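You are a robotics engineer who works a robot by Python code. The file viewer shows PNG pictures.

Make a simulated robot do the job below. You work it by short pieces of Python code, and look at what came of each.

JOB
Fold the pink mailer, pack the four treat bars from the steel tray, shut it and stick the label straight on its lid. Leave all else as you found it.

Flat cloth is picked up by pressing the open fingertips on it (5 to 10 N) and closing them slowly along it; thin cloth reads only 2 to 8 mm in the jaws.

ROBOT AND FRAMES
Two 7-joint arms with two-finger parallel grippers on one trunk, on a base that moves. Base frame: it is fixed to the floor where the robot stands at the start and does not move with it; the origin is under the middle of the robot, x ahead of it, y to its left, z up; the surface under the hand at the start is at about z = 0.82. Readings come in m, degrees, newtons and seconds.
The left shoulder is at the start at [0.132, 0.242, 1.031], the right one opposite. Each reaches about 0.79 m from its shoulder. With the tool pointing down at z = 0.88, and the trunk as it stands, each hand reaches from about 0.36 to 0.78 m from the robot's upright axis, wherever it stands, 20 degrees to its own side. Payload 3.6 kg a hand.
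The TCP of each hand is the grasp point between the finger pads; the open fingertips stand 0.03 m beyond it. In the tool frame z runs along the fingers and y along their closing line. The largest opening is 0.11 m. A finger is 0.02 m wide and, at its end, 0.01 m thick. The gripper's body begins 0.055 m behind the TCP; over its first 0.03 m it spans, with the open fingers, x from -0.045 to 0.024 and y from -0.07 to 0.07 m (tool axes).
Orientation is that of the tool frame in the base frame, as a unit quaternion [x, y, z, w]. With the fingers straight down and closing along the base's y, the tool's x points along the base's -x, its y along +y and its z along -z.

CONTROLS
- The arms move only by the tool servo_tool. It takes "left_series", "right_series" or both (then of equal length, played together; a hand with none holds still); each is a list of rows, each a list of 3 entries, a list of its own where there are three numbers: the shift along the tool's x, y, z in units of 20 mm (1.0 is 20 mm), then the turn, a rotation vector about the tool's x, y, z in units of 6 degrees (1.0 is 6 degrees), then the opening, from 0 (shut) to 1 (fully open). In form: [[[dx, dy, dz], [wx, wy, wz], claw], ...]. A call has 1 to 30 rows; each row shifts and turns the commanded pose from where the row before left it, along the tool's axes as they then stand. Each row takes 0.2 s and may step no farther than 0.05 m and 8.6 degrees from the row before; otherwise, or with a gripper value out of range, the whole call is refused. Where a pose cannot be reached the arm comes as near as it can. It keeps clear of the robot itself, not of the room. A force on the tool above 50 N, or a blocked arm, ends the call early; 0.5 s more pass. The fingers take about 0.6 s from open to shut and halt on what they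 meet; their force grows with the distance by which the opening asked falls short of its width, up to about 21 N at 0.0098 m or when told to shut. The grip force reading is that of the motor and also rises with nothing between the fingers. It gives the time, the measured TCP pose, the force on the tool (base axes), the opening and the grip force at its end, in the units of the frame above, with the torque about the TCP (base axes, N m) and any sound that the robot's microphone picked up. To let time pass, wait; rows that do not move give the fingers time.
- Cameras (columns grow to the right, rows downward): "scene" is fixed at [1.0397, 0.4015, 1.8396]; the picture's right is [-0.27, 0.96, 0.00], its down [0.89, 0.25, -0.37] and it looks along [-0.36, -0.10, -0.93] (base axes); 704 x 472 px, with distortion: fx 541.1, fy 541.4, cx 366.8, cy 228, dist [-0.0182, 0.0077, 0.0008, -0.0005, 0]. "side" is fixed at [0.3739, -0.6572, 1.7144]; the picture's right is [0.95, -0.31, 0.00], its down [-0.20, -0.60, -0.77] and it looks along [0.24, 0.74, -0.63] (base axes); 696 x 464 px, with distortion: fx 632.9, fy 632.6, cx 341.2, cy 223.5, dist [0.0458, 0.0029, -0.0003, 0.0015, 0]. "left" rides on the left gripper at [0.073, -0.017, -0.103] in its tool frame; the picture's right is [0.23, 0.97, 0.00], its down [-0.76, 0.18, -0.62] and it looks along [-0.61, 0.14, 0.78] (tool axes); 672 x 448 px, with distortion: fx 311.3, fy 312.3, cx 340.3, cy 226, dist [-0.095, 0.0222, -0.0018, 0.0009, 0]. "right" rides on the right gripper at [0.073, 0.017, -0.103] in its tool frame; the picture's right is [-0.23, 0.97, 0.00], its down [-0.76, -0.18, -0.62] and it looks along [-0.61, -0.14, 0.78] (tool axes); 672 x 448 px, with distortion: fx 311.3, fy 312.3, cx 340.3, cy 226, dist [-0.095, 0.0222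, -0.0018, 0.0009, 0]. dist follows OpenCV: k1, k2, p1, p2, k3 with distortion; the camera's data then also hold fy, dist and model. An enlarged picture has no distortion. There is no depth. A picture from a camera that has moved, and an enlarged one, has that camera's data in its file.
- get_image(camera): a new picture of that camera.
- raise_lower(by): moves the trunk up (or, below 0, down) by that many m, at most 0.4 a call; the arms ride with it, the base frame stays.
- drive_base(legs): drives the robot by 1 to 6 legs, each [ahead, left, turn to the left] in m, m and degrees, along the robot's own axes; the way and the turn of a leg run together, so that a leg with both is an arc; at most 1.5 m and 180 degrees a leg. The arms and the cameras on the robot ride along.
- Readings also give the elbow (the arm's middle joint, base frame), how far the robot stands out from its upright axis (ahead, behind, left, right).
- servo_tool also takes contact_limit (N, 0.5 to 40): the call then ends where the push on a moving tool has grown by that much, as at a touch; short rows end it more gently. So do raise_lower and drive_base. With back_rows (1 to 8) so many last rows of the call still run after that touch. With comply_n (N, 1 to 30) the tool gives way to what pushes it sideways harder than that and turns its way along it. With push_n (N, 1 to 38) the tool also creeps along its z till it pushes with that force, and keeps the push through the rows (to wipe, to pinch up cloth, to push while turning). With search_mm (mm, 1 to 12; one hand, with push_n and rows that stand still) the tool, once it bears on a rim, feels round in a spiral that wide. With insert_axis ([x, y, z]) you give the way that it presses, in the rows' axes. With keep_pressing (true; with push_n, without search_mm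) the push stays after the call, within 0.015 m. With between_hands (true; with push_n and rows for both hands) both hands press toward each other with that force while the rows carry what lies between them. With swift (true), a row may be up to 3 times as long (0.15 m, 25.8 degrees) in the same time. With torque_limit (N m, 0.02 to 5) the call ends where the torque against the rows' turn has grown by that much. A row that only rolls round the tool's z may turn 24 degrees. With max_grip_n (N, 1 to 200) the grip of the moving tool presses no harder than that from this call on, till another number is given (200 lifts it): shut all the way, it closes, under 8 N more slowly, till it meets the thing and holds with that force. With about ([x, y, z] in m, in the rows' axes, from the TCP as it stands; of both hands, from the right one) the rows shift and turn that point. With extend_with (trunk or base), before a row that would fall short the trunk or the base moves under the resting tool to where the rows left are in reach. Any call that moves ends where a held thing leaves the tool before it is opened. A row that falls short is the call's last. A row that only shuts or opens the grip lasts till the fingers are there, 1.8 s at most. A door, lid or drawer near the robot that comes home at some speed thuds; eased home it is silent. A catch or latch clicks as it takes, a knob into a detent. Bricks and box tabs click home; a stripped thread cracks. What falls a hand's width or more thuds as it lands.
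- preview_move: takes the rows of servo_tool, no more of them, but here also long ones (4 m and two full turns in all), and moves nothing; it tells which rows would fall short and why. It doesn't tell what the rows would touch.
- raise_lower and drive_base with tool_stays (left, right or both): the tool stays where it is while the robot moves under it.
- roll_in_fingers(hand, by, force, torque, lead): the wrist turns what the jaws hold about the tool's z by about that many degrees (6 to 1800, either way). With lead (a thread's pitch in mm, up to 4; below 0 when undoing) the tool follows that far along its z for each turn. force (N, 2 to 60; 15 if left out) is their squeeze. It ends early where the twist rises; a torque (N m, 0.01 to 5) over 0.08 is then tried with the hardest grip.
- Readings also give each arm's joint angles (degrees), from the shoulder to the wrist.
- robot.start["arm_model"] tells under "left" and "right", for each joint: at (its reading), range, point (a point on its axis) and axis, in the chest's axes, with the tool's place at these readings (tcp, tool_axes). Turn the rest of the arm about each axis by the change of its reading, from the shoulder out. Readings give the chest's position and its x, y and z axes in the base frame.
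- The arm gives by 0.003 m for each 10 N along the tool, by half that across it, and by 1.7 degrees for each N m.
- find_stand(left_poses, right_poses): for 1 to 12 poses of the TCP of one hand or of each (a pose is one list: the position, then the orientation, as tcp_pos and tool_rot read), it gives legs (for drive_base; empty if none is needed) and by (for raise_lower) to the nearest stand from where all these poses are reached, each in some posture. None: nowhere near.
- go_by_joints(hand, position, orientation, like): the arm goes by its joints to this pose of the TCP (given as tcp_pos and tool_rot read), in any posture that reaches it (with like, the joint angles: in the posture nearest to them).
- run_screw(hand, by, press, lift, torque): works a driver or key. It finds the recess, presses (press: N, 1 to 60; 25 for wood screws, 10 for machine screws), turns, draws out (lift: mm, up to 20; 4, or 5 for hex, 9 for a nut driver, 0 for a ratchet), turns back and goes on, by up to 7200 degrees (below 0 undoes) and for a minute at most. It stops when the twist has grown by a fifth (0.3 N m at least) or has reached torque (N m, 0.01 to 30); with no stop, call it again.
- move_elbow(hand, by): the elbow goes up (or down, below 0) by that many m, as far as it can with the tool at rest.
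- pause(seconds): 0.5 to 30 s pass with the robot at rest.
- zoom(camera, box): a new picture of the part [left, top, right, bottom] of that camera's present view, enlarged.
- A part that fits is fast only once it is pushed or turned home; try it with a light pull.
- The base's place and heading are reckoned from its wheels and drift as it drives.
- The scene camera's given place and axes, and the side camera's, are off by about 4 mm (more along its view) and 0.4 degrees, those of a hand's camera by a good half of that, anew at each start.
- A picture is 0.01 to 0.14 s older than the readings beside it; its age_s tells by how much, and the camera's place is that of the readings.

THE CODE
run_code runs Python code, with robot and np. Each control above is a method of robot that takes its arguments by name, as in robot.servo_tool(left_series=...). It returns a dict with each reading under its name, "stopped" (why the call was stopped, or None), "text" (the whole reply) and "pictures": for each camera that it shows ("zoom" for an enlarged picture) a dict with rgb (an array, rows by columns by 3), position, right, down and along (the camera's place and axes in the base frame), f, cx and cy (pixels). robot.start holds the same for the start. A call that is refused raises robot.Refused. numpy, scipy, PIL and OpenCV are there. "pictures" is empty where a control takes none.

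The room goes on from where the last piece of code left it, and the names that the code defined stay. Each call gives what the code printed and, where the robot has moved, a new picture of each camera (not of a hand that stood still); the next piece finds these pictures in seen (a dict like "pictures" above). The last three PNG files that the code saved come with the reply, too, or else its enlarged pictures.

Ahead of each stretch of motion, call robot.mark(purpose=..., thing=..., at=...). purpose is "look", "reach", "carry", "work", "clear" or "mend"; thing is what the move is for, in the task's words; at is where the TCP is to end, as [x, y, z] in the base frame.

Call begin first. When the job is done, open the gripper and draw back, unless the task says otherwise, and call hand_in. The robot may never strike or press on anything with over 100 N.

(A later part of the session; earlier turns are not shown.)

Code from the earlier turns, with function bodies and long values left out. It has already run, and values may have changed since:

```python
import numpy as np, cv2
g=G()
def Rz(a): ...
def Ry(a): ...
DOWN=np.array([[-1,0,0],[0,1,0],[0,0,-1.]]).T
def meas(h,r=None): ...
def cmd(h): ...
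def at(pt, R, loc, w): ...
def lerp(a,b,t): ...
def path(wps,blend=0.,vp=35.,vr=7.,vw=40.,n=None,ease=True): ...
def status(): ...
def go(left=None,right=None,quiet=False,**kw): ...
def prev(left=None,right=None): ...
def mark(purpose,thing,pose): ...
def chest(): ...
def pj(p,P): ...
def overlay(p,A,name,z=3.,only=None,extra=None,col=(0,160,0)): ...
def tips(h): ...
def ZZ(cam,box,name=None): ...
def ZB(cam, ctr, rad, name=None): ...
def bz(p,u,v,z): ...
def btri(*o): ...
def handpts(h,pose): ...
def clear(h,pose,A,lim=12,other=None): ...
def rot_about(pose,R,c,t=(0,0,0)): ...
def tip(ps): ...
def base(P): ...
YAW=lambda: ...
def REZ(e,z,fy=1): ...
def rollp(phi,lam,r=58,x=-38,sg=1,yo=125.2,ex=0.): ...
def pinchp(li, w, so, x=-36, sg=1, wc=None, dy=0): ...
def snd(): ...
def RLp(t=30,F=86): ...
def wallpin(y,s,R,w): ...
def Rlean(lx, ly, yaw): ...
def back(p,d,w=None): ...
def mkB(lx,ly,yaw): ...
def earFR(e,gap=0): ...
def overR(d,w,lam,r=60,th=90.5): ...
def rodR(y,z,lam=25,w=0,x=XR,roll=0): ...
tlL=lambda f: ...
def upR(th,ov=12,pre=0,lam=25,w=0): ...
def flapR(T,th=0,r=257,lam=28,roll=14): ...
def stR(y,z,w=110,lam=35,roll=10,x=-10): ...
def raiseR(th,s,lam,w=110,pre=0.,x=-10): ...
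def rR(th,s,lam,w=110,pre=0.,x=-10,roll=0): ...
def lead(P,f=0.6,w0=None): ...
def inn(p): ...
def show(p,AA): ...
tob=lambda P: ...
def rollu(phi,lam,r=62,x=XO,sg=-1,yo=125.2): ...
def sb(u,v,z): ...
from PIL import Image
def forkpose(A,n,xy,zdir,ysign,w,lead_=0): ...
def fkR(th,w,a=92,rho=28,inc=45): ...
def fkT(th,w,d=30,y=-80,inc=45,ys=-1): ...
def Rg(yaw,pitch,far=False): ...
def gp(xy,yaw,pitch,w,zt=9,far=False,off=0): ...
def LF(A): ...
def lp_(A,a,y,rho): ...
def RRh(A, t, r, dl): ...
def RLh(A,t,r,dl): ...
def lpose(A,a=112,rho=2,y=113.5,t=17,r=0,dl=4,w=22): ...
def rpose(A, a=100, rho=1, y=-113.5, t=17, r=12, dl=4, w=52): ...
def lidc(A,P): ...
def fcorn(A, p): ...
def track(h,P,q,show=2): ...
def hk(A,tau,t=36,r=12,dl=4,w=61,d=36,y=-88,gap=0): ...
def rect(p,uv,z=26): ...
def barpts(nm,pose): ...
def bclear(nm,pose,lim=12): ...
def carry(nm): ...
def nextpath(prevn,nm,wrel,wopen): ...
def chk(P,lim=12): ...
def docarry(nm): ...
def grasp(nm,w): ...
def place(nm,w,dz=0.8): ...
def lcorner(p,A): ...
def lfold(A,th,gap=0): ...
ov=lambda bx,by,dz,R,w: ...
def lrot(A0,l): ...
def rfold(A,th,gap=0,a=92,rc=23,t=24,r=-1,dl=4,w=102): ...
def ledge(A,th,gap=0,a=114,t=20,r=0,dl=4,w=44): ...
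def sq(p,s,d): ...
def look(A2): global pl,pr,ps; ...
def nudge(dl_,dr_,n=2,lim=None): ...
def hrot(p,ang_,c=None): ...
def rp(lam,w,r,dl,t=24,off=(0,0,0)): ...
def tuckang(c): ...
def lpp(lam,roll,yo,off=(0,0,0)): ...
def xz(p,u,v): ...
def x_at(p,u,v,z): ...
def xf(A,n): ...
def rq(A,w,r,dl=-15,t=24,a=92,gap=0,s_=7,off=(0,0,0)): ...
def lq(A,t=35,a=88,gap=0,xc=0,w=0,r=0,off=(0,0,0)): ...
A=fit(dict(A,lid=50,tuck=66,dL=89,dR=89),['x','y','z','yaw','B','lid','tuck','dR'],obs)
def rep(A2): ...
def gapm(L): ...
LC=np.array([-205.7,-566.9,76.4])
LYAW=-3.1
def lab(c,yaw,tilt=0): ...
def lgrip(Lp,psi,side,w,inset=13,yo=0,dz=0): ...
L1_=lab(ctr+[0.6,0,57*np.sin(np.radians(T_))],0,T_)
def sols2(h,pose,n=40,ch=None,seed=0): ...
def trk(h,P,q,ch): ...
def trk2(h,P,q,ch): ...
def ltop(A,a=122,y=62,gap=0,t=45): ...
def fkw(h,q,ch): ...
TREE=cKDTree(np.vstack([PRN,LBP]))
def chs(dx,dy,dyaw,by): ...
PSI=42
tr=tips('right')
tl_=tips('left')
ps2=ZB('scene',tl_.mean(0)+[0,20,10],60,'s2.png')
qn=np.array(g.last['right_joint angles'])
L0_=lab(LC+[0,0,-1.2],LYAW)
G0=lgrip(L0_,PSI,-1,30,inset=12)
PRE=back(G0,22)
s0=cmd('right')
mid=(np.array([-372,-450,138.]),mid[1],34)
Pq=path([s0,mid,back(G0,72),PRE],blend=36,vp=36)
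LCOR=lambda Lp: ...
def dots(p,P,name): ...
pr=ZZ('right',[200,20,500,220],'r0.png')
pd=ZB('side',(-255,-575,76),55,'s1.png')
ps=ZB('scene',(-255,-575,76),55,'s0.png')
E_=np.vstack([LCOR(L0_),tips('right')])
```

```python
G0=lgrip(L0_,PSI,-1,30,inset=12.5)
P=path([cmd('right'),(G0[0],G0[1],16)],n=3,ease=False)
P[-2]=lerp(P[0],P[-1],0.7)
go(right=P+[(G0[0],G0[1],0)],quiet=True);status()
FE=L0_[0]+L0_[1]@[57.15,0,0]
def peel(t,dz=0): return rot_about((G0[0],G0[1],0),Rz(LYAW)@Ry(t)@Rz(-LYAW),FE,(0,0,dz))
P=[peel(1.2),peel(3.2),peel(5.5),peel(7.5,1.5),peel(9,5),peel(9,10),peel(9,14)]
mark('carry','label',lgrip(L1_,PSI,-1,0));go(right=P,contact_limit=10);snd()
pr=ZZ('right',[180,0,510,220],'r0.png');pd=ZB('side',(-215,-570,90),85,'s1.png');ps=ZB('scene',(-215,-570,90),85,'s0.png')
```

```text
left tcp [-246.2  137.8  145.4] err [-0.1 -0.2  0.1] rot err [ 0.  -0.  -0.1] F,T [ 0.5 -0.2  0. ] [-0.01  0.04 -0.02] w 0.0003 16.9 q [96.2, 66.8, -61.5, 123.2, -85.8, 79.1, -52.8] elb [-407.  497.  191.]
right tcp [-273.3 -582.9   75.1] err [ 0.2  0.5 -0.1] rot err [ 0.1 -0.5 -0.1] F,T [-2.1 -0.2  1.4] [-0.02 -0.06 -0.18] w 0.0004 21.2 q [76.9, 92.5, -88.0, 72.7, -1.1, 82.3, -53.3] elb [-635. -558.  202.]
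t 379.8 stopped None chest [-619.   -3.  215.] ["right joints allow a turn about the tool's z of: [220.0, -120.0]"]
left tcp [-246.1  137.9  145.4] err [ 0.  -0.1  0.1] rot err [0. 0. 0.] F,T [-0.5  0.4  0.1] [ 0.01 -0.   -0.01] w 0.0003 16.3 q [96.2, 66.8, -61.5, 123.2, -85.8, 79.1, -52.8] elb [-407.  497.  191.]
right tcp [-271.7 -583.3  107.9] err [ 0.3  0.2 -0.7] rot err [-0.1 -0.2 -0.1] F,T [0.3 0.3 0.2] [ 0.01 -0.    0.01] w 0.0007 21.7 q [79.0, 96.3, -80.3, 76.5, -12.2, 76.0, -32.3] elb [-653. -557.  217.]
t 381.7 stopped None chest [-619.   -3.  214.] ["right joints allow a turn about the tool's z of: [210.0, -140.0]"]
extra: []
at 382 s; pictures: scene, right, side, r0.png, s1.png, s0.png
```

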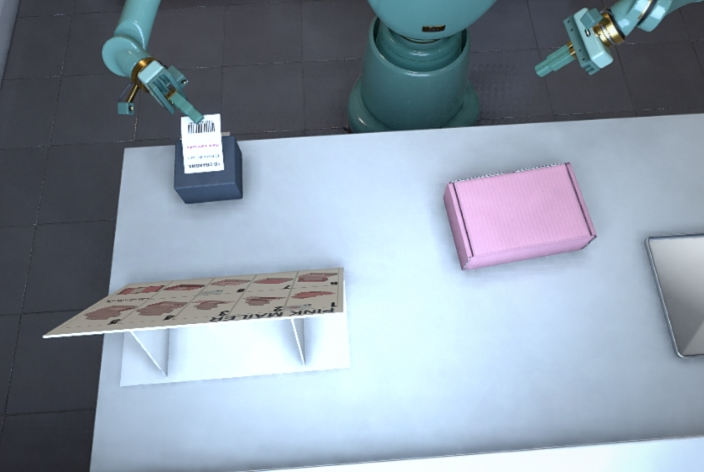

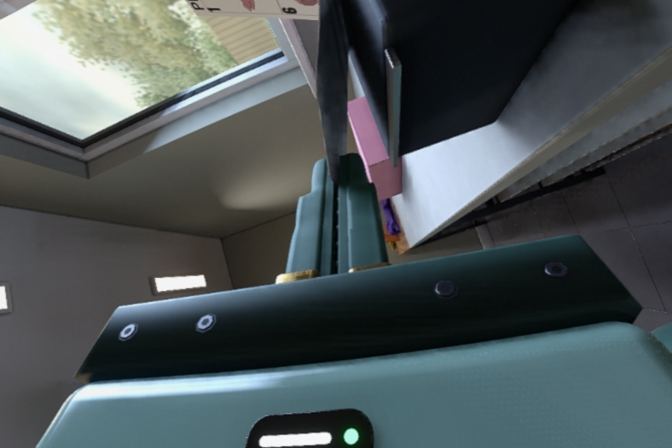

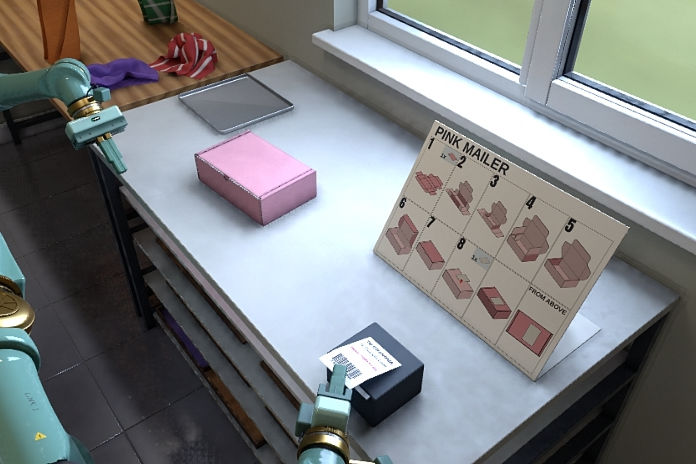

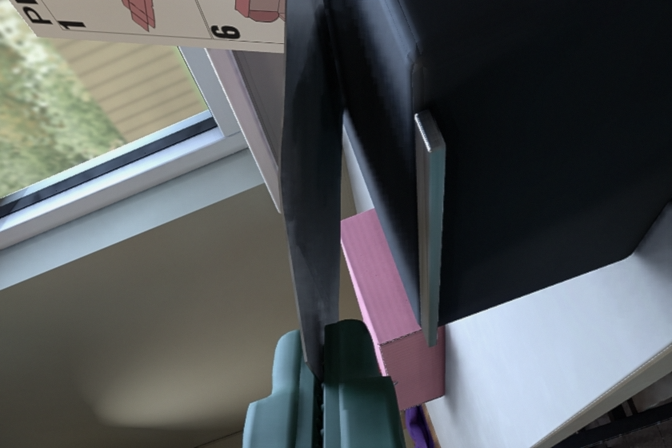

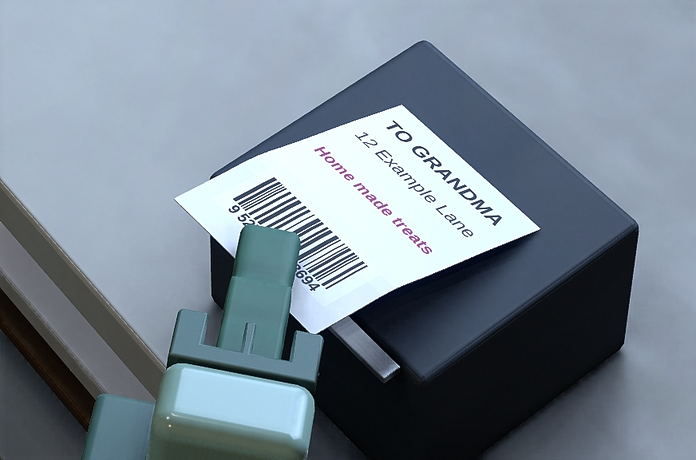

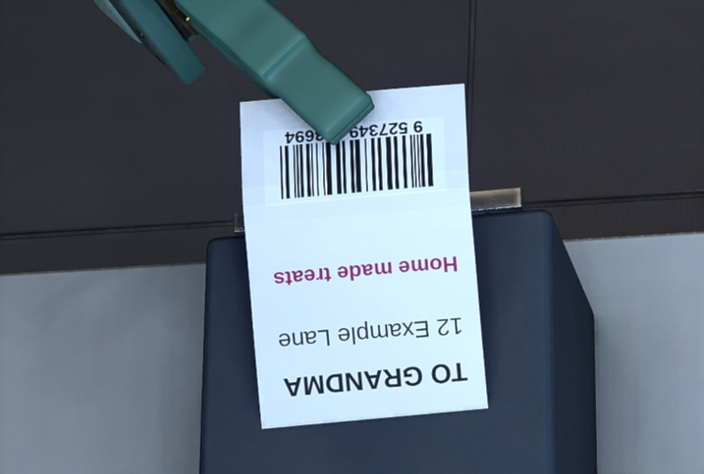

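```python
LB={}
for k,v in {'farL':[(pd,402,105),(ps,488,408)],'farR':[(pd,541,229),(ps,261,429)],'nearR':[(pd,312,334),(ps,240,102)],'nearL':[(pd,174,198),(ps,464,84)],'H':[(pd,318,150),(ps,455,264)],'s':[(pd,430,252),(ps,277,279)],'T':[(pd,391,124),(ps,464,378)],'A':[(pd,497,222),(ps,290,388)]}.items():
    LB[k],e=btri(*v);print(k,LB[k],e)
print(np.linalg.norm(LB['farL']-LB['nearL']),np.linalg.norm(LB['farR']-LB['nearR']))
print(LCOR((rot_about((L0_[0],L0_[1],0),Rz(LYAW)@Ry(9)@Rz(-LYAW),FE,(0,0,14))[:2])).round(1))
```

```text
farL [-150.  -532.    76.3] [0.0002, 0.0002]
farR [-154.1 -608.2   76.4] [0.0003, 0.0003]
nearR [-263.4 -601.6  108.2] [0.0005, 0.0005]
nearL [-259.2 -525.8  107.3] [0.0004, 0.0004]
H [-198.  -536.1   92.5] [0.0005, 0.0005]
s [-201.1 -596.3   92.9] [0.0, 0.0]
T [-161.3 -538.2   79.5] [0.0008, 0.0008]
A [-166.  -596.9   80.2] [0.0002, 0.0002]
113.68412378164331 114.02319939380756
[[-263.4 -601.9  107.1]
 [-259.3 -525.8  107.1]
 [-146.6 -531.9   89.2]
 [-150.7 -608.    89.2]]
at 382 s; pictures: none, as the robot has not moved
```

```python
ps=ZB('scene',(22,22,70),125,'s0.png');pd=ZB('side',(22,22,55),110,'s1.png')
```

```text
at 382 s; pictures: s0.png, s1.png
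```

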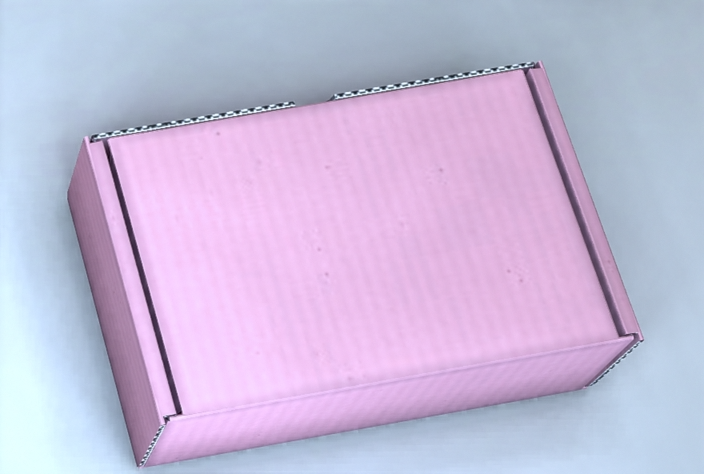

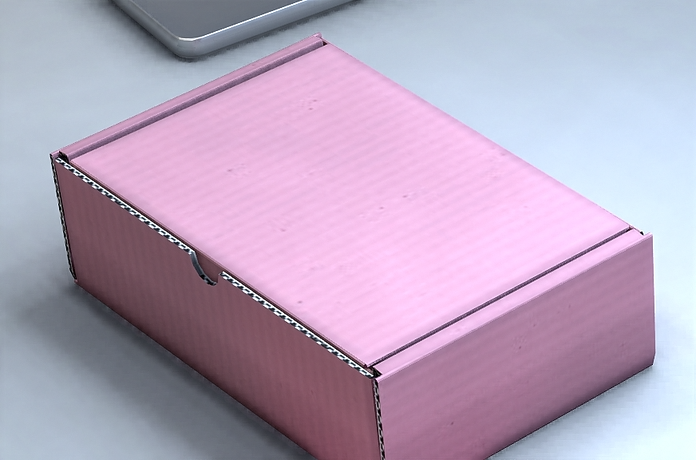

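```python
LD={}
for k,v in {'FR':[(ps,109,141),(pd,368,366)],'FL':[(ps,524,70),(pd,69,161)],'BL':[(ps,619,337),(pd,328,42)],'BR':[(ps,183,414),(pd,629,227)],'m1':[(ps,218,134),(pd,300,302)],'m2':[(ps,508,272),(pd,312,101)],'m3':[(ps,327,275),(pd,408,196)],'wFR':[(ps,86,137),(pd,378,379)],'wFL':[(ps,541,62),(pd,51,155)],'wBL':[(ps,643,339),(pd,320,34)],'wBR':[(ps,163,424),(pd,652,235)]}.items():
    LD[k],e=btri(*v);print(k,LD[k],e)
LCEN=np.mean([LD[k] for k in('FR','FL','BL','BR')],0);print('centre',LCEN.round(1),np.mean([LD[k] for k in('wFR','wFL','wBL','wBR')],0).round(1))
for a_,b_ in(('FR','FL'),('BR','BL'),('FR','BR'),('FL','BL'),('wFR','wFL'),('wBR','wBL'),('wFR','wBR'),('wFL','wBL')):
    d=LD[b_]-LD[a_];print(a_,b_,np.linalg.norm(d).round(1),np.degrees(np.arctan2(d[1],d[0])).round(2),d[2].round(1))
```

```text
FR [-50.5 -91.   75.3] [0.0001, 0.0001]
FL [-56.8 135.5  75.3] [0.0002, 0.0002]
BL [ 97.6 137.5  77.1] [0.0004, 0.0004]
BR [102.7 -87.8  76.1] [0.0002, 0.0002]
m1 [-45.  -34.1  76.7] [0.0003, 0.0003]
m2 [55.5 91.8 80.8] [0.0012, 0.0012]
m3 [42.2  1.  77.1] [0.0002, 0.0002]
wFR [ -54.  -102.8   76.6] [0.0, 0.0]
wFL [-60.1 145.9  75.1] [0.0002, 0.0002]
wBL [100.5 149.1  75.8] [0.0001, 0.0001]
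wBR [106.4 -99.   75.9] [0.0002, 0.0002]
centre [23.2 23.6 75.9] [23.2 23.3 75.8]
FR FL 226.6 91.59 0.0
BR BL 225.4 91.3 1.0
FR BR 153.2 1.2 0.8
FL BL 154.4 0.74 1.8
wFR wFL 248.8 91.41 -1.5
wBR wBL 248.2 91.36 -0.1
wFR wBR 160.4 1.36 -0.7
wFL wBL 160.6 1.14 0.7
at 382 s; pictures: none, as the robot has not moved
```

```python
A.update(x=23.2,y=23.5,z=0.0,yaw=1.3,B=90,lid=90,tuck=88,dL=89,dR=89);ZL=76.2
def hold(h,tilt=9,dx=0,dy=0,dyaw=0,w=0):
    # grip point h above the lid
    R=Rz(A['yaw']+dyaw)@Ry(tilt);gpnt=base((-57.15+12.5+dx,dy,0))*[1,1,0]+[0,0,ZL+h]
    return lgrip((gpnt-R@[-57+12.5,0,0],R),PSI,-1,w,inset=12.5)
def lpress(x,y,h,w=34,pitch=35,az=-8):
    R=YAW()@Rz(az)@Ry(-pitch)@Rz(180)@DOWN
    return at(base((x,y,0))*[1,1,0]+[0,0,ZL+h],R,(-10,0,30),w)
print(lpress(0,0,0)[1].round(2))
cr=cmd('right');H1=hold(58,dx=4)
PR=path([cr,(cr[0]+[2,6,48],cr[1],0),(H1[0]+[-30,-90,16],H1[1],0),H1],blend=30,vp=32)
LW=lpress(35,85,62)
PL=path([cmd('left'),(lerp(cmd('left'),LW,0.5)[0]+[0,35,8],lerp(cmd('left'),LW,0.5)[1],20),LW],blend=40,n=len(PR))
track('right',PR+[hold(14.5)],np.array(g.last['right_joint angles']),show=4)
track('left',PL+[lpress(48,0,0),lpress(0,0,0),lpress(-50,0,0)],np.array(g.last['left_joint angles']),show=5)
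print([clear('right',p,A,25,q_) for p,q_ in zip(PR,PL)][-6:]);print([clear('left',q_,A,25) for q_ in PL if clear('left',q_,A,25)])
print(clear('right',hold(14.5),A,15,lpress(46,0,0)),clear('right',hold(14.5),A,15,lpress(30,0,0)))
prev(left=PL,right=PR)
```

```text
[[ 0.81 -0.12  0.57]
 [-0.1  -0.99 -0.07]
 [ 0.57 -0.   -0.82]]
  worst 0.0 maxstep 10.5 margin 29.0 min elbowZ 188 end [ 113.   20. -114.   90.  -25.  -28.   55.] [-329. -353.  222.]
      [ 80.  97. -78.  78. -14.  75. -28.] [-658. -557.  219.]
      [ 82.  97. -72.  98. -12.  51. -13.] [-658. -557.  222.]
      [ 83.  87. -69. 111. -17.  26.   5.] [-609. -559.  199.]
      [105.  71. -92. 115. -43.   4.  43.] [-519. -541.  200.]
      [ 122.   47. -114.  109.  -32.  -16.   53.] [-417. -478.  253.]
      [ 121.   25. -115.   95.  -21.  -25.   54.] [-344. -379.  261.]
  worst 0.0 maxstep 20.7 margin 19.3 min elbowZ 192 end [ 114.   21.  -88.   85. -145.   94.   37.] [-272.  294.  238.]
      [ 97.  66. -62. 122. -87.  79. -52.] [-406.  497.  192.]
      [101.  62. -64. 114. -99.  79. -34.] [-387.  483.  199.]
      [ 106.   55.  -68.  105. -113.   82.  -17.] [-357.  457.  211.]
      [ 111.   43.  -74.   92. -127.   87.   -0.] [-316.  405.  227.]
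      [ 115.   27.  -80.   69. -137.   91.   11.] [-281.  325.  249.]
      [ 114.   21.  -88.   85. -145.   94.   37.] [-272.  294.  238.]
[{}, {}, {}, {}, {'body:F': 22.8}, {'body:F': 19.4, 'body:lid': 23.5, 'body:tuck': 23.5}]
[]
{'f+:F': 4.9, 'f+:lid': 1.0, 'f+:tuck': 2.7, 'f-:lid': 14.8, 'body:F': 14.1, 'cam:oR': 13.5, 'other': 25} {'f+:F': 4.9, 'f+:lid': 1.0, 'f+:tuck': 2.7, 'f-:lid': 14.8, 'body:F': 14.1, 'cam:oR': 13.5, 'other': 23}
preview: every row is in reach
at 382 s; pictures: scene, side
```

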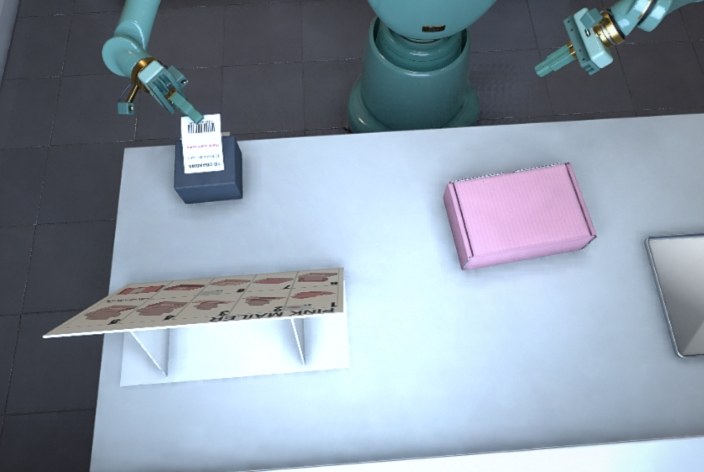

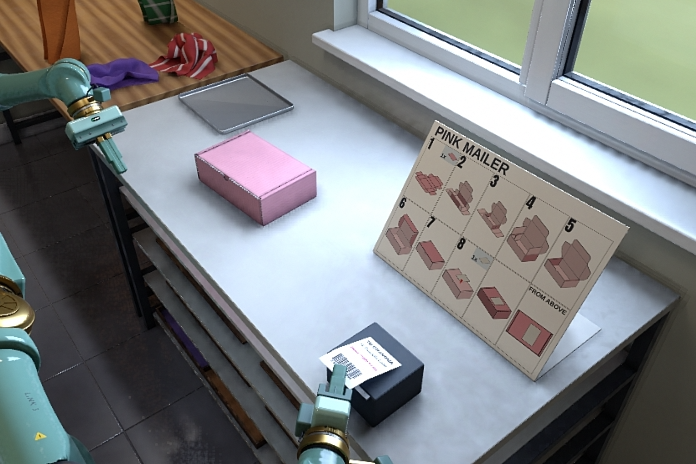

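```python
P=path([cr,(cr[0]+[3,4,46],cr[1],0)],n=4)
mark('carry','label',hold(14.5));go(right=P)
pd=ZB('side',(-215,-570,125),85,'s1.png');ps=ZB('scene',(-215,-570,125),85,'s0.png')
```

```text
left tcp [-246.2  137.9  145.4] err [-0.  -0.1  0.1] rot err [0. 0. 0.] F,T [-0.4  0.2 -0.2] [0.02 0.01 0.01] w 0.0003 16.9 q [97.2, 66.8, -60.9, 123.4, -85.5, 79.8, -52.3] elb [-403.  500.  187.]
right tcp [-269.  -579.8  155. ] err [-0.1 -0.4  0.4] rot err [-0.1 -0.2 -0.1] F,T [ 0.4  0.7 -0.3] [-0.04  0.01  0.02] w 0.0007 21.2 q [81.8, 99.2, -73.5, 80.0, -17.5, 74.1, -21.8] elb [-663. -555.  222.]
t 383.0 stopped None chest [-616.   -2.  211.] ["right joints allow a turn about the tool's z of: [200.0, -150.0]"]
at 383 s; pictures: scene, right, side, s1.png, s0.png
```

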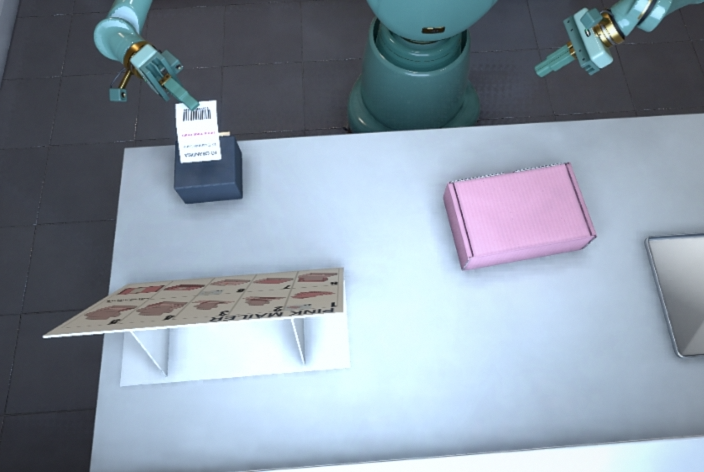

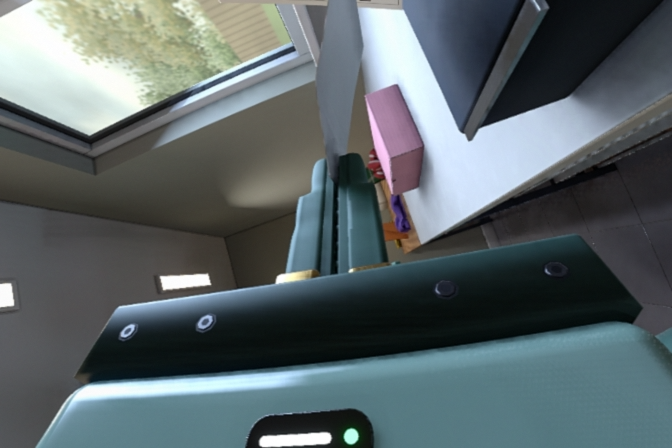

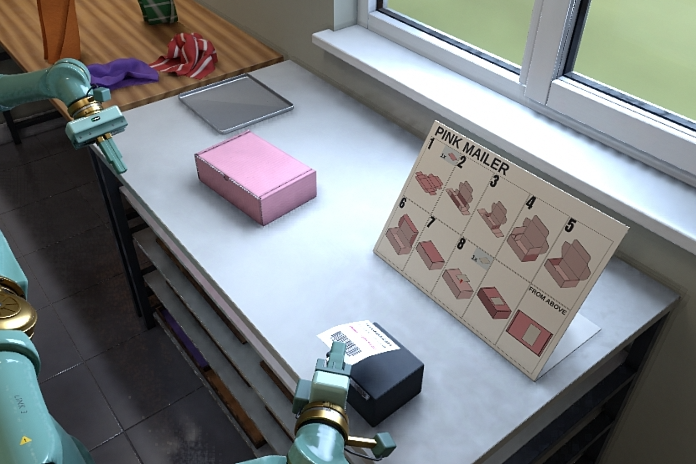

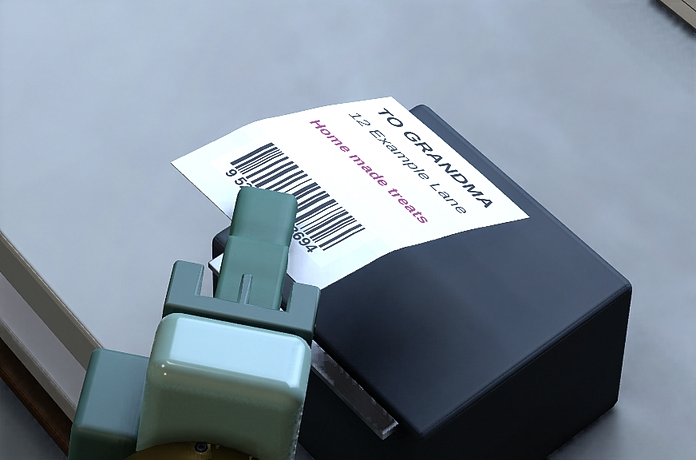

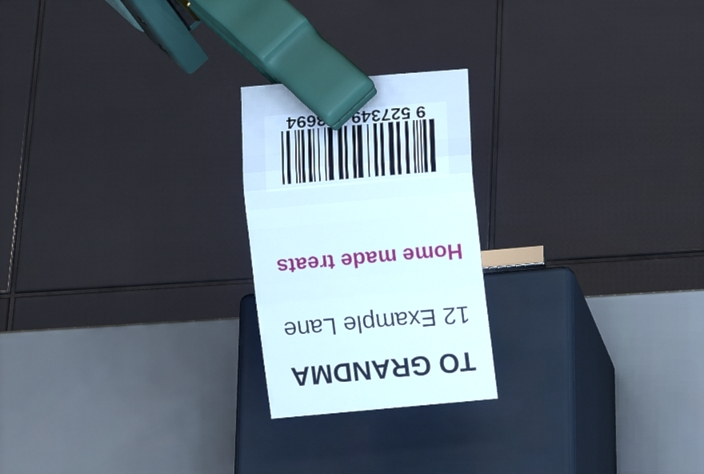

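```python
import inspect
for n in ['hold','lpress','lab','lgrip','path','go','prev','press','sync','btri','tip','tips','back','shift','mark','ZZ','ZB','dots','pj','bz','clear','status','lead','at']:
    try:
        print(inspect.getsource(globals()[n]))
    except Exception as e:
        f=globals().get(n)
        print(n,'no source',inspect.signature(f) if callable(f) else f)
print(A, ZL, PSI, LCOR)
status()
```

```text
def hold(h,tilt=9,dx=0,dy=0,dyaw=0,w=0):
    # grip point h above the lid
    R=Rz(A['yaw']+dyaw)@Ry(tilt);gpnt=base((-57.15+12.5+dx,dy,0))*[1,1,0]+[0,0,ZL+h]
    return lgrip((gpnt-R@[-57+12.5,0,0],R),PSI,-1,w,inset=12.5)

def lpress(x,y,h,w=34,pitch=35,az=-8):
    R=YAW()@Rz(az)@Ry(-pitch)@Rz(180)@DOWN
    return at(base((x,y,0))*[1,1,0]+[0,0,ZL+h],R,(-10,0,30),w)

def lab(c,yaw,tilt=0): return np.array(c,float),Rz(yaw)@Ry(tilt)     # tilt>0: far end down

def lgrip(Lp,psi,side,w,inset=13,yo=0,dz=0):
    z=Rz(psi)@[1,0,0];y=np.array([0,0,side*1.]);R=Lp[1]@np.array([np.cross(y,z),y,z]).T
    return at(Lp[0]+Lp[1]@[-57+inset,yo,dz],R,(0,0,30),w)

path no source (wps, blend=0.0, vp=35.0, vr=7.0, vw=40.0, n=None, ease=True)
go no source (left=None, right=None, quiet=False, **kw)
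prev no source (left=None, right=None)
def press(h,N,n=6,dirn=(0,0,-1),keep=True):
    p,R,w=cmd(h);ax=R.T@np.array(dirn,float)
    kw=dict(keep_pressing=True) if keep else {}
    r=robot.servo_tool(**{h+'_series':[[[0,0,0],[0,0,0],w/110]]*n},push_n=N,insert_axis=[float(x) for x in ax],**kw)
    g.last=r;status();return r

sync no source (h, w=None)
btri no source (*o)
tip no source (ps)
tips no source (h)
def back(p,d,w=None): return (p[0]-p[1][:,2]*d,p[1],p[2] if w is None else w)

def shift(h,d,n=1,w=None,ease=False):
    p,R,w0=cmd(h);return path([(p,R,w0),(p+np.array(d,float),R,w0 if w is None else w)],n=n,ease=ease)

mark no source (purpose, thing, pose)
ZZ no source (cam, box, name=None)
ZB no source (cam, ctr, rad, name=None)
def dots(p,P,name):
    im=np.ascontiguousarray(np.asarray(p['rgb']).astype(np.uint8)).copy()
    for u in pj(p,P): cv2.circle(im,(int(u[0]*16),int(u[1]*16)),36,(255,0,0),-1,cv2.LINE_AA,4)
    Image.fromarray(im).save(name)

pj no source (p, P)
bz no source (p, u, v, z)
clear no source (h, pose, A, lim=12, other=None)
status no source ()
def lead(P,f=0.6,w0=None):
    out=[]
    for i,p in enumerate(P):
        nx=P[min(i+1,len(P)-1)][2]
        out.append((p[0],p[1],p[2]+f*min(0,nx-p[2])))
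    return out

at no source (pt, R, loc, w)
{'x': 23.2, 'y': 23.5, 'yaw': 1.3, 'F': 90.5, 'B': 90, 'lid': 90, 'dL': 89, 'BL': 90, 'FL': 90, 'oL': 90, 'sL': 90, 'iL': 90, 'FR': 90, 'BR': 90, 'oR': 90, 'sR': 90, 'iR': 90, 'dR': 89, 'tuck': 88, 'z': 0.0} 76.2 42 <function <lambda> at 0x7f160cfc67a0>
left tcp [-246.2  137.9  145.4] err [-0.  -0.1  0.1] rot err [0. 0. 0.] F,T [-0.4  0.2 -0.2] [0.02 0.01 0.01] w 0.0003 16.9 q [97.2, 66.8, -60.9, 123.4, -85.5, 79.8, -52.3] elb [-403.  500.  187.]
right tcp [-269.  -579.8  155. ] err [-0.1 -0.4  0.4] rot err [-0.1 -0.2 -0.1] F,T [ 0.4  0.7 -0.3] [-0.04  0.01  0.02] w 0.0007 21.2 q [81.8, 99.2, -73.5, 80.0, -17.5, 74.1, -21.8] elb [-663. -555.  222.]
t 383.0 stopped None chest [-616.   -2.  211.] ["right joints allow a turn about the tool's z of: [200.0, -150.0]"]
at 383 s; pictures: none, as the robot has not moved
```

```python
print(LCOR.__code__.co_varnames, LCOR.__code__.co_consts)
ZZ('scene',[0,0,704,472],'a.png')
ZZ('side',[0,0,696,464],'b.png')
r=robot.get_image(camera='right');Image.fromarray(np.asarray(r['pictures']['right']['rgb']).astype(np.uint8)).save('c.png')
```

```text
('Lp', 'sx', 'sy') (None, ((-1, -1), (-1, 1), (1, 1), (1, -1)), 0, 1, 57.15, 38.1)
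at 383 s; pictures: a.png, b.png, c.png
```

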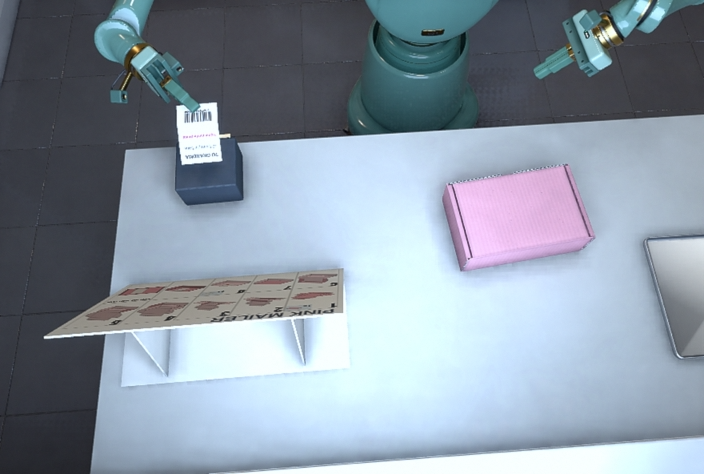

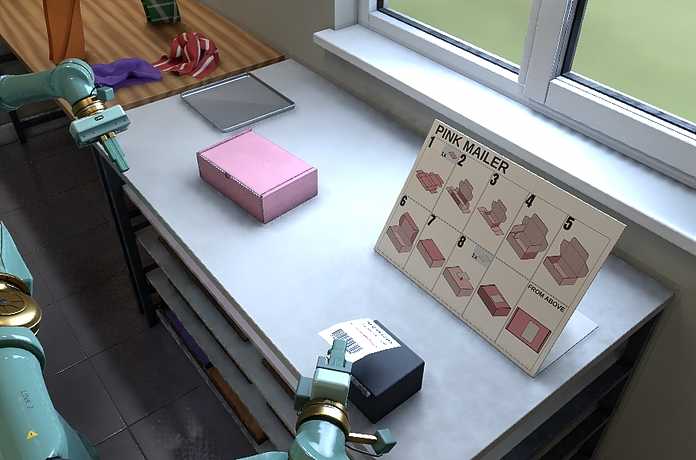

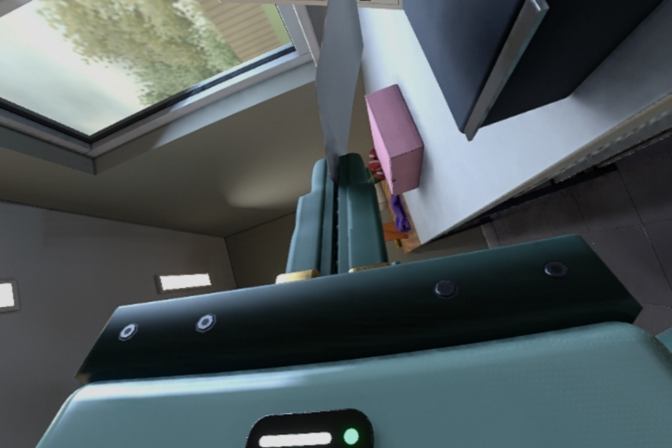

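```python
pc=ZZ('side',[440,230,580,370],'a.png')
o={'farL':((392,97),(497,398)),'farR':((529,217),(271,418)),'nearR':((305,292),(241,87)),'nearL':((170,162),(468,69))}
C={}
for k,(a,b) in o.items():
    r=btri((pd,*a),(ps,*b));print(k,r);C[k]=r
print(tips('right'))
Image.fromarray(np.asarray(pd['rgb']).astype(np.uint8)).save('b.png');Image.fromarray(np.asarray(ps['rgb']).astype(np.uint8)).save('c.png')
```

```text
farL (array([-152. , -527.5,  114.8]), [0.0002, 0.0002])
farR (array([-156.3, -603.3,  115.1]), [0.0004, 0.0004])
nearR (array([-261.8, -596.4,  156. ]), [0.0013, 0.0013])
nearL (array([-257.4, -521.1,  154.6]), [0.0005, 0.0005])
[[-239.7678 -568.8246  150.1801]
 [-239.6603 -568.8294  150.8718]
 [-252.1433 -553.2451  152.2119]
 [-252.0358 -553.25    152.9036]]
at 383 s; pictures: a.png, b.png, c.png
```

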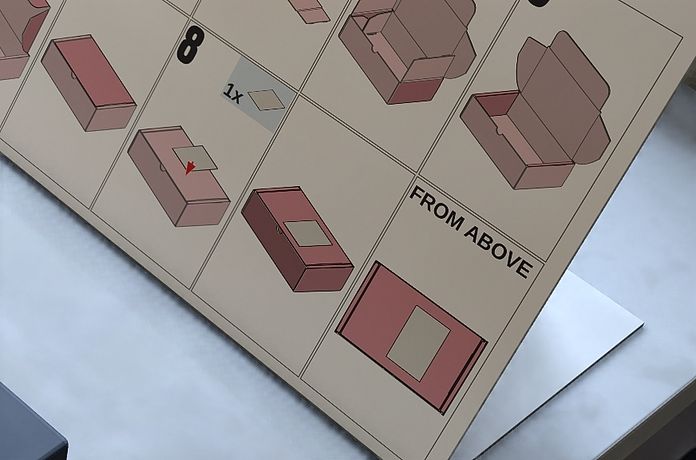

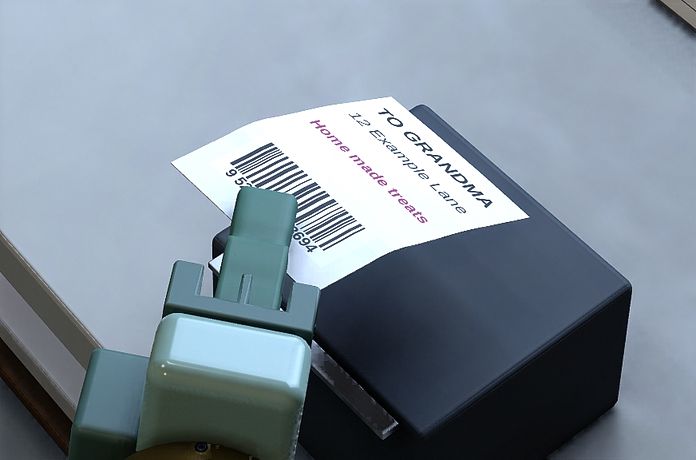

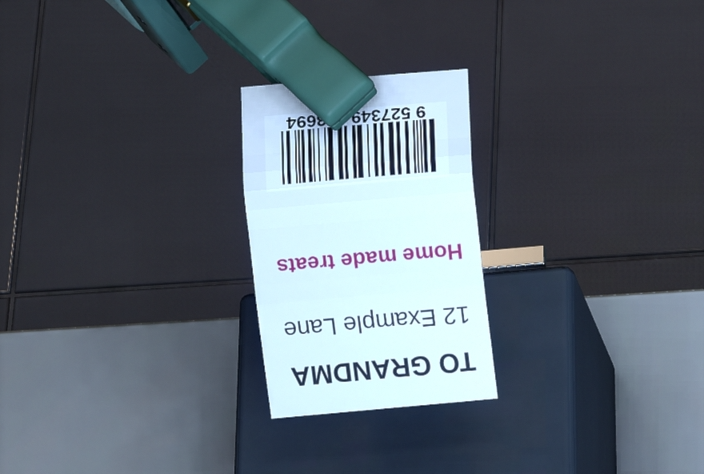

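```python
m=meas('right');print(m[0],m[2] if len(m)>2 else '')
CL={k:m[1].T@(v[0]-m[0]) for k,v in C.items()}
def inbox(P): return (YAW().T@(np.array(P)-base((0,0,0))*[1,1,0]).T).T-[0,0,ZL]
H=hold(55,dx=4)
for k in CL: print(k,inbox(H[0]+H[1]@CL[k]).round(1))
print(H[0],cmd('right')[0])
print(base((0,0,0)))
for nm,P in dict(FR=(-50.5,-91),FL=(-56.8,135.5),BL=(97.6,137.5),BR=(102.7,-87.8)).items(): print(nm,inbox([*P,ZL]).round(1))
```

```text
[-269.0146 -579.8479  155.    ] 
farL [51.1 38.8 18.1]
farR [ 51.1 -37.1  18.2]
nearR [-54.5 -36.2  59.4]
nearL [-54.3  39.2  58.2]
[-38.9983   2.0094 134.6876] [-268.9584 -579.4149  154.5892]
[23.2 23.5  0. ]
FR [ -76.3 -112.8    0. ]
FL [-77.4 113.8   0. ]
BL [ 77.  112.3   0. ]
BR [  77.  -113.1    0. ]
at 383 s; pictures: none, as the robot has not moved
```

```python
H1=hold(54,dx=10,dy=-1)
c=cmd('right')
mid=(H1[0]+[-32,-100,16],H1[1],0)
PR=path([c,mid,H1],blend=60,vp=32)
cl=cmd('left');LW=lpress(35,85,62)
ml=lerp(cl,LW,0.5);ml=(ml[0]+[0,35,8],ml[1],ml[2])
PL=path([cl,ml,LW],blend=60,n=len(PR))
print(len(PR),len(PL),LW[0])
print(prev(left=PL,right=PR))
for i in range(0,len(PR),2):
    fe=PR[i][0]+PR[i][1]@CL['farR']
    print(i,PR[i][0].round(),fe.round(),PL[i][0].round(),round(PL[i][2]),clear('left',PL[i],A,lim=40,other=PR[i]),clear('right',PR[i],A,lim=40))
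```

```text
22 22 [ 47.3084 110.3241 168.5103]
preview: every row is in reach
None
0 [-262. -564.  154.] [-150. -587.  114.] [-238.  139.  146.] 1 {} {}
2 [-239. -508.  154.] [-126. -530.  114.] [-210.  143.  150.] 4 {} {}
4 [-215. -451.  153.] [-102. -472.  113.] [-181.  147.  154.] 8 {} {}
6 [-191. -395.  153.] [ -77. -415.  112.] [-153.  151.  158.] 11 {} {}
8 [-167. -339.  152.] [ -53. -358.  112.] [-124.  153.  161.] 14 {} {}
10 [-143. -283.  152.] [ -29. -300.  111.] [-95. 152. 164.] 17 {} {}
12 [-119. -226.  151.] [  -5. -243.  111.] [-67. 147. 165.] 21 {} {}
14 [ -95. -170.  150.] [  19. -186.  110.] [-38. 139. 166.] 24 {} {}
16 [ -72. -114.  149.] [  42. -129.  109.] [-10. 129. 167.] 27 {} {}
18 [-51. -56. 143.] [ 63. -71. 103.] [ 19. 120. 168.] 31 {} {'body:F': 36.0, 'body:FR': 37.0, 'body:oR': 33.4, 'body:sR': 38.1}
20 [-36.  -7. 135.] [ 78. -22.  95.] [ 43. 112. 168.] 34 {} {'body:F': 15.4, 'body:lid': 19.6, 'body:tuck': 19.6, 'body:FR': 36.6, 'body:oR': 37.9, 'body:sR': 36.1, 'body:iR': 36.1, 'body:dR': 38.0, 'cam:oR': 38.8, 'cam:sR': 39.8}
at 383 s; pictures: scene, side
```

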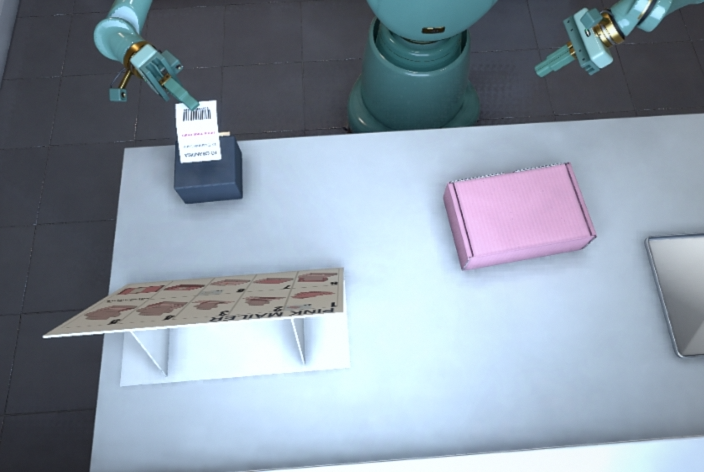

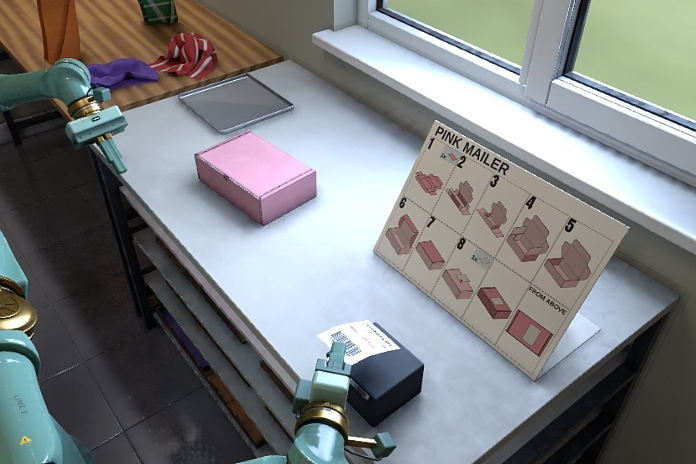

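```python
for h,dx in((54,10),(37,10),(26,5.4),(15,2.7)): print(h,clear('right',hold(h,dx=dx,dy=-1),A,lim=25))
mark('carry','label',H1)
r=go(left=PL,right=PR)
ctr=base((0,0,0))+[0,0,ZL+15]
ps=ZB('scene',ctr,150,'a.png');pd=ZB('side',ctr,150,'b.png')
```

```text
54 {'body:F': 12.2, 'body:lid': 16.4, 'body:tuck': 16.4}
37 {'f+:lid': 23.5, 'body:F': 8.0, 'body:lid': 13.2, 'body:tuck': 13.2, 'cam:F': 23.7, 'cam:FR': 24.8, 'cam:oR': 19.8, 'cam:sR': 20.9}
26 {'f+:F': 17.1, 'f+:lid': 12.5, 'f+:tuck': 15.0, 'body:F': 10.5, 'body:lid': 16.1, 'body:tuck': 16.0, 'cam:F': 19.1, 'cam:FR': 20.0, 'cam:oR': 14.9, 'cam:sR': 17.3, 'cam:iR': 23.0}
15 {'f+:F': 5.9, 'f+:lid': 1.5, 'f+:tuck': 3.7, 'f-:F': 23.3, 'f-:lid': 15.3, 'f-:tuck': 21.2, 'body:F': 11.6, 'body:lid': 16.8, 'body:tuck': 16.8, 'cam:F': 17.6, 'cam:FR': 18.3, 'cam:oR': 13.4, 'cam:sR': 15.6, 'cam:iR': 21.8}
left tcp [ 46.5 110.4 166.5] err [-0.8  0.  -2. ] rot err [-0.2 -0.1 -0.2] F,T [-0.1 -0.7  0.7] [0.02 0.   0.01] w 0.0339 0.1 q [115.4, 23.3, -79.8, 64.0, -139.3, 92.1, 12.1] elb [-275.  306.  253.]
right tcp [-31.5   3.3 133.6] err [ 1.5  2.1 -0.1] rot err [ 0.2 -0.1 -0.4] F,T [ 0.4 -0.5  0.1] [-0.02  0.03  0.01] w 0.0007 20.6 q [114.2, 20.8, -108.4, 88.8, -15.2, -22.9, 42.4] elb [-331. -354.  232.]
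t 387.9 stopped None chest [-618.   -2.  215.] ["left joints allow a turn about the tool's z of: [190.0, -170.0]", "right joints allow a turn about the tool's z of: [270.0, -270.0]"]
at 388 s; pictures: scene, right, left, side, a.png, b.png
```

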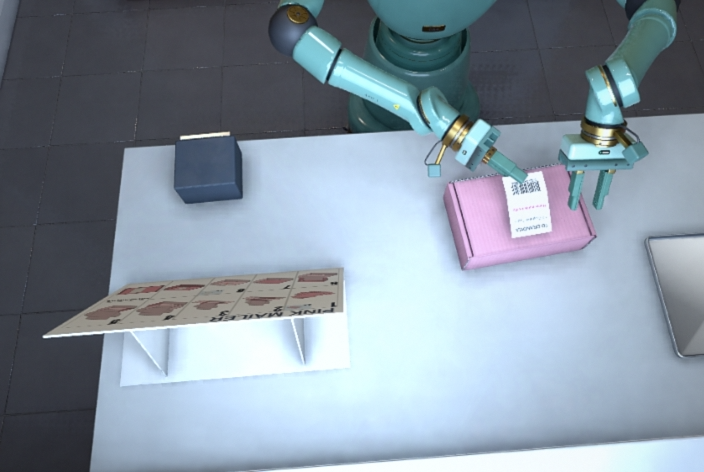

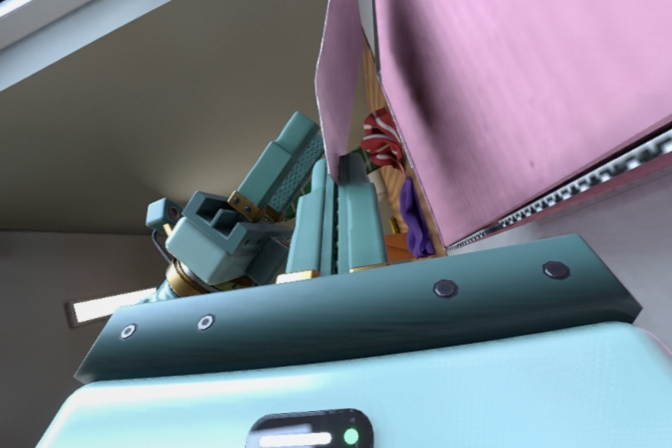

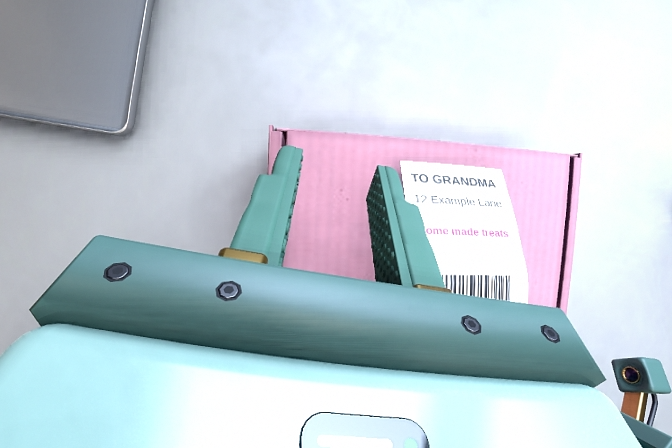

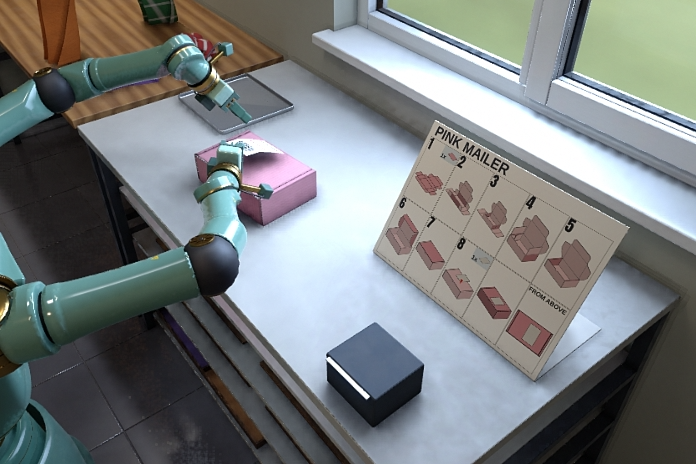

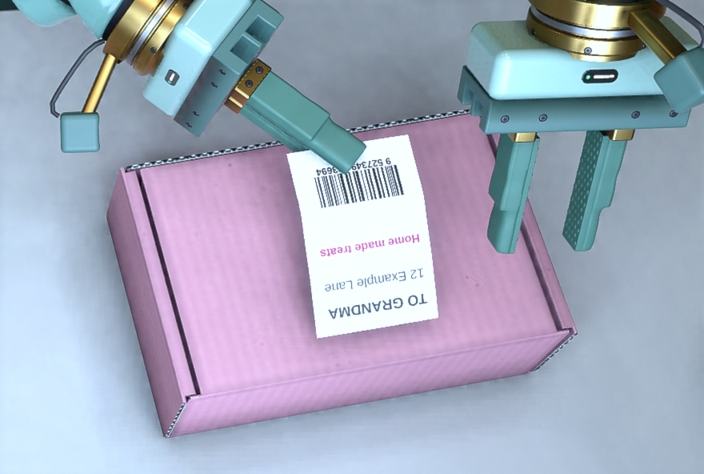

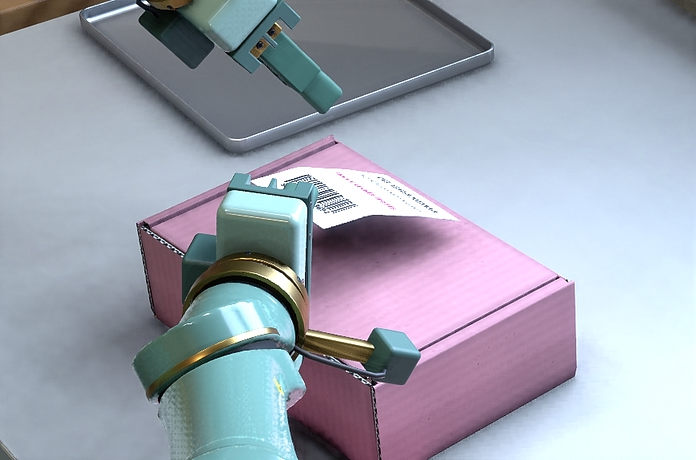

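```python
fR=btri((ps,317,337.5),(pd,460,220));fL=btri((ps,438.5,318),(pd,379,171))
print(inbox(fR[0]).round(1),fR[1],inbox(fL[0]).round(1),fL[1])
zf=(fR[0][2]+fL[0][2])/2
m=meas('right')
for k,uv,z in(('farR',(317,337.5),zf),('farL',(438.5,318),zf),('nearR',(287,153.5),ZL+58.5),('nearL',(409,135),ZL+58.5)):
    print(k,inbox(bz(ps,*uv,z)).round(1),'pred',inbox(m[0]+m[1]@CL[k]).round(1))
for k,uv in(('FR',(122,168)),('BR',(188,398)),('BL',(578,332)),('BRin',(201,394)),('FRin',(141,168))):
    print(k,inbox(bz(ps,*uv,ZL)).round(1))
print(inbox(tips('right')).round(1))
```

```text
[ 59.3 -39.4  15.7] [0.0002, 0.0002] [58.7 39.1 16.2] [0.0031, 0.0031]
farR [ 59.6 -39.7  16. ] pred [ 58.5 -36.7  17.3]
farL [60.6 36.2 16. ] pred [59.1 39.2 17.3]
nearR [-44.4 -39.4  58.5] pred [-47.1 -35.1  58.3]
nearL [-43.2  36.7  58.5] pred [-46.4  40.3  57.3]
FR [ -80.  -124.4    0. ]
BR [  78.2 -121.7    0. ]
BL [ 79.8 124.6   0. ]
BRin [  77.  -113.3    0. ]
FRin [ -77.9 -112.5    0. ]
[[-26.5  -6.5  52.6]
 [-26.4  -6.5  53.3]
 [-39.6   8.4  54.7]
 [-39.5   8.4  55.4]]
at 388 s; pictures: none, as the robot has not moved
```

```python
c=cmd('right');cl=cmd('left')
W=[hold(37,dx=8,dy=1.5),hold(26,dx=3.6,dy=1.5),hold(16.5,dx=1.0,dy=1.5)]
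PR=path([c]+W,blend=3,n=9)
L1=lpress(44,1,12)
ml=lpress(42,12,42)
PL=path([cl,ml,L1],blend=20,n=9)
print(prev(left=PL,right=PR))
for i in range(len(PR)):
    print(i,inbox(tip(PR[i])).round(1),inbox(tip(PL[i])).round(),clear('left',PL[i],A,lim=30,other=PR[i]),{k:v for k,v in clear('right',PR[i],A,lim=11).items()})
```

```text
preview: every row is in reach
None
0 [-35.2  -0.7  50.8] [44. 77. 66.] {} {'body:F': 10.9}
1 [-35.2   0.3  45.8] [45. 63. 62.] {} {'body:F': 10.0}
2 [-36.2   1.3  40.8] [46. 49. 59.] {} {'body:F': 9.8}
3 [-37.2   1.3  35.8] [48. 36. 55.] {} {'body:F': 10.3}
4 [-39.2   1.4  30.8] [49. 23. 51.] {} {}
5 [-41.2   1.4  26.8] [50. 11. 43.] {} {}
6 [-42.2   1.5  21.8] [51.  4. 31.] {'f+:lid': 25.0, 'f-:lid': 25.0} {'f+:lid': 8.0, 'f+:tuck': 10.0}
7 [-43.2   1.5  17.8] [52.  1. 22.] {'f+:lid': 15.8, 'f-:lid': 15.8, 'other': 37} {'f+:F': 8.6, 'f+:lid': 4.5, 'f+:tuck': 6.4}
8 [-43.2   1.5  16.8] [52.  0. 18.] {'f+:lid': 11.9, 'f-:B': 28.0, 'f-:lid': 11.9, 'other': 35} {'f+:F': 7.1, 'f+:lid': 3.0, 'f+:tuck': 4.9}
at 388 s; pictures: scene, side
```

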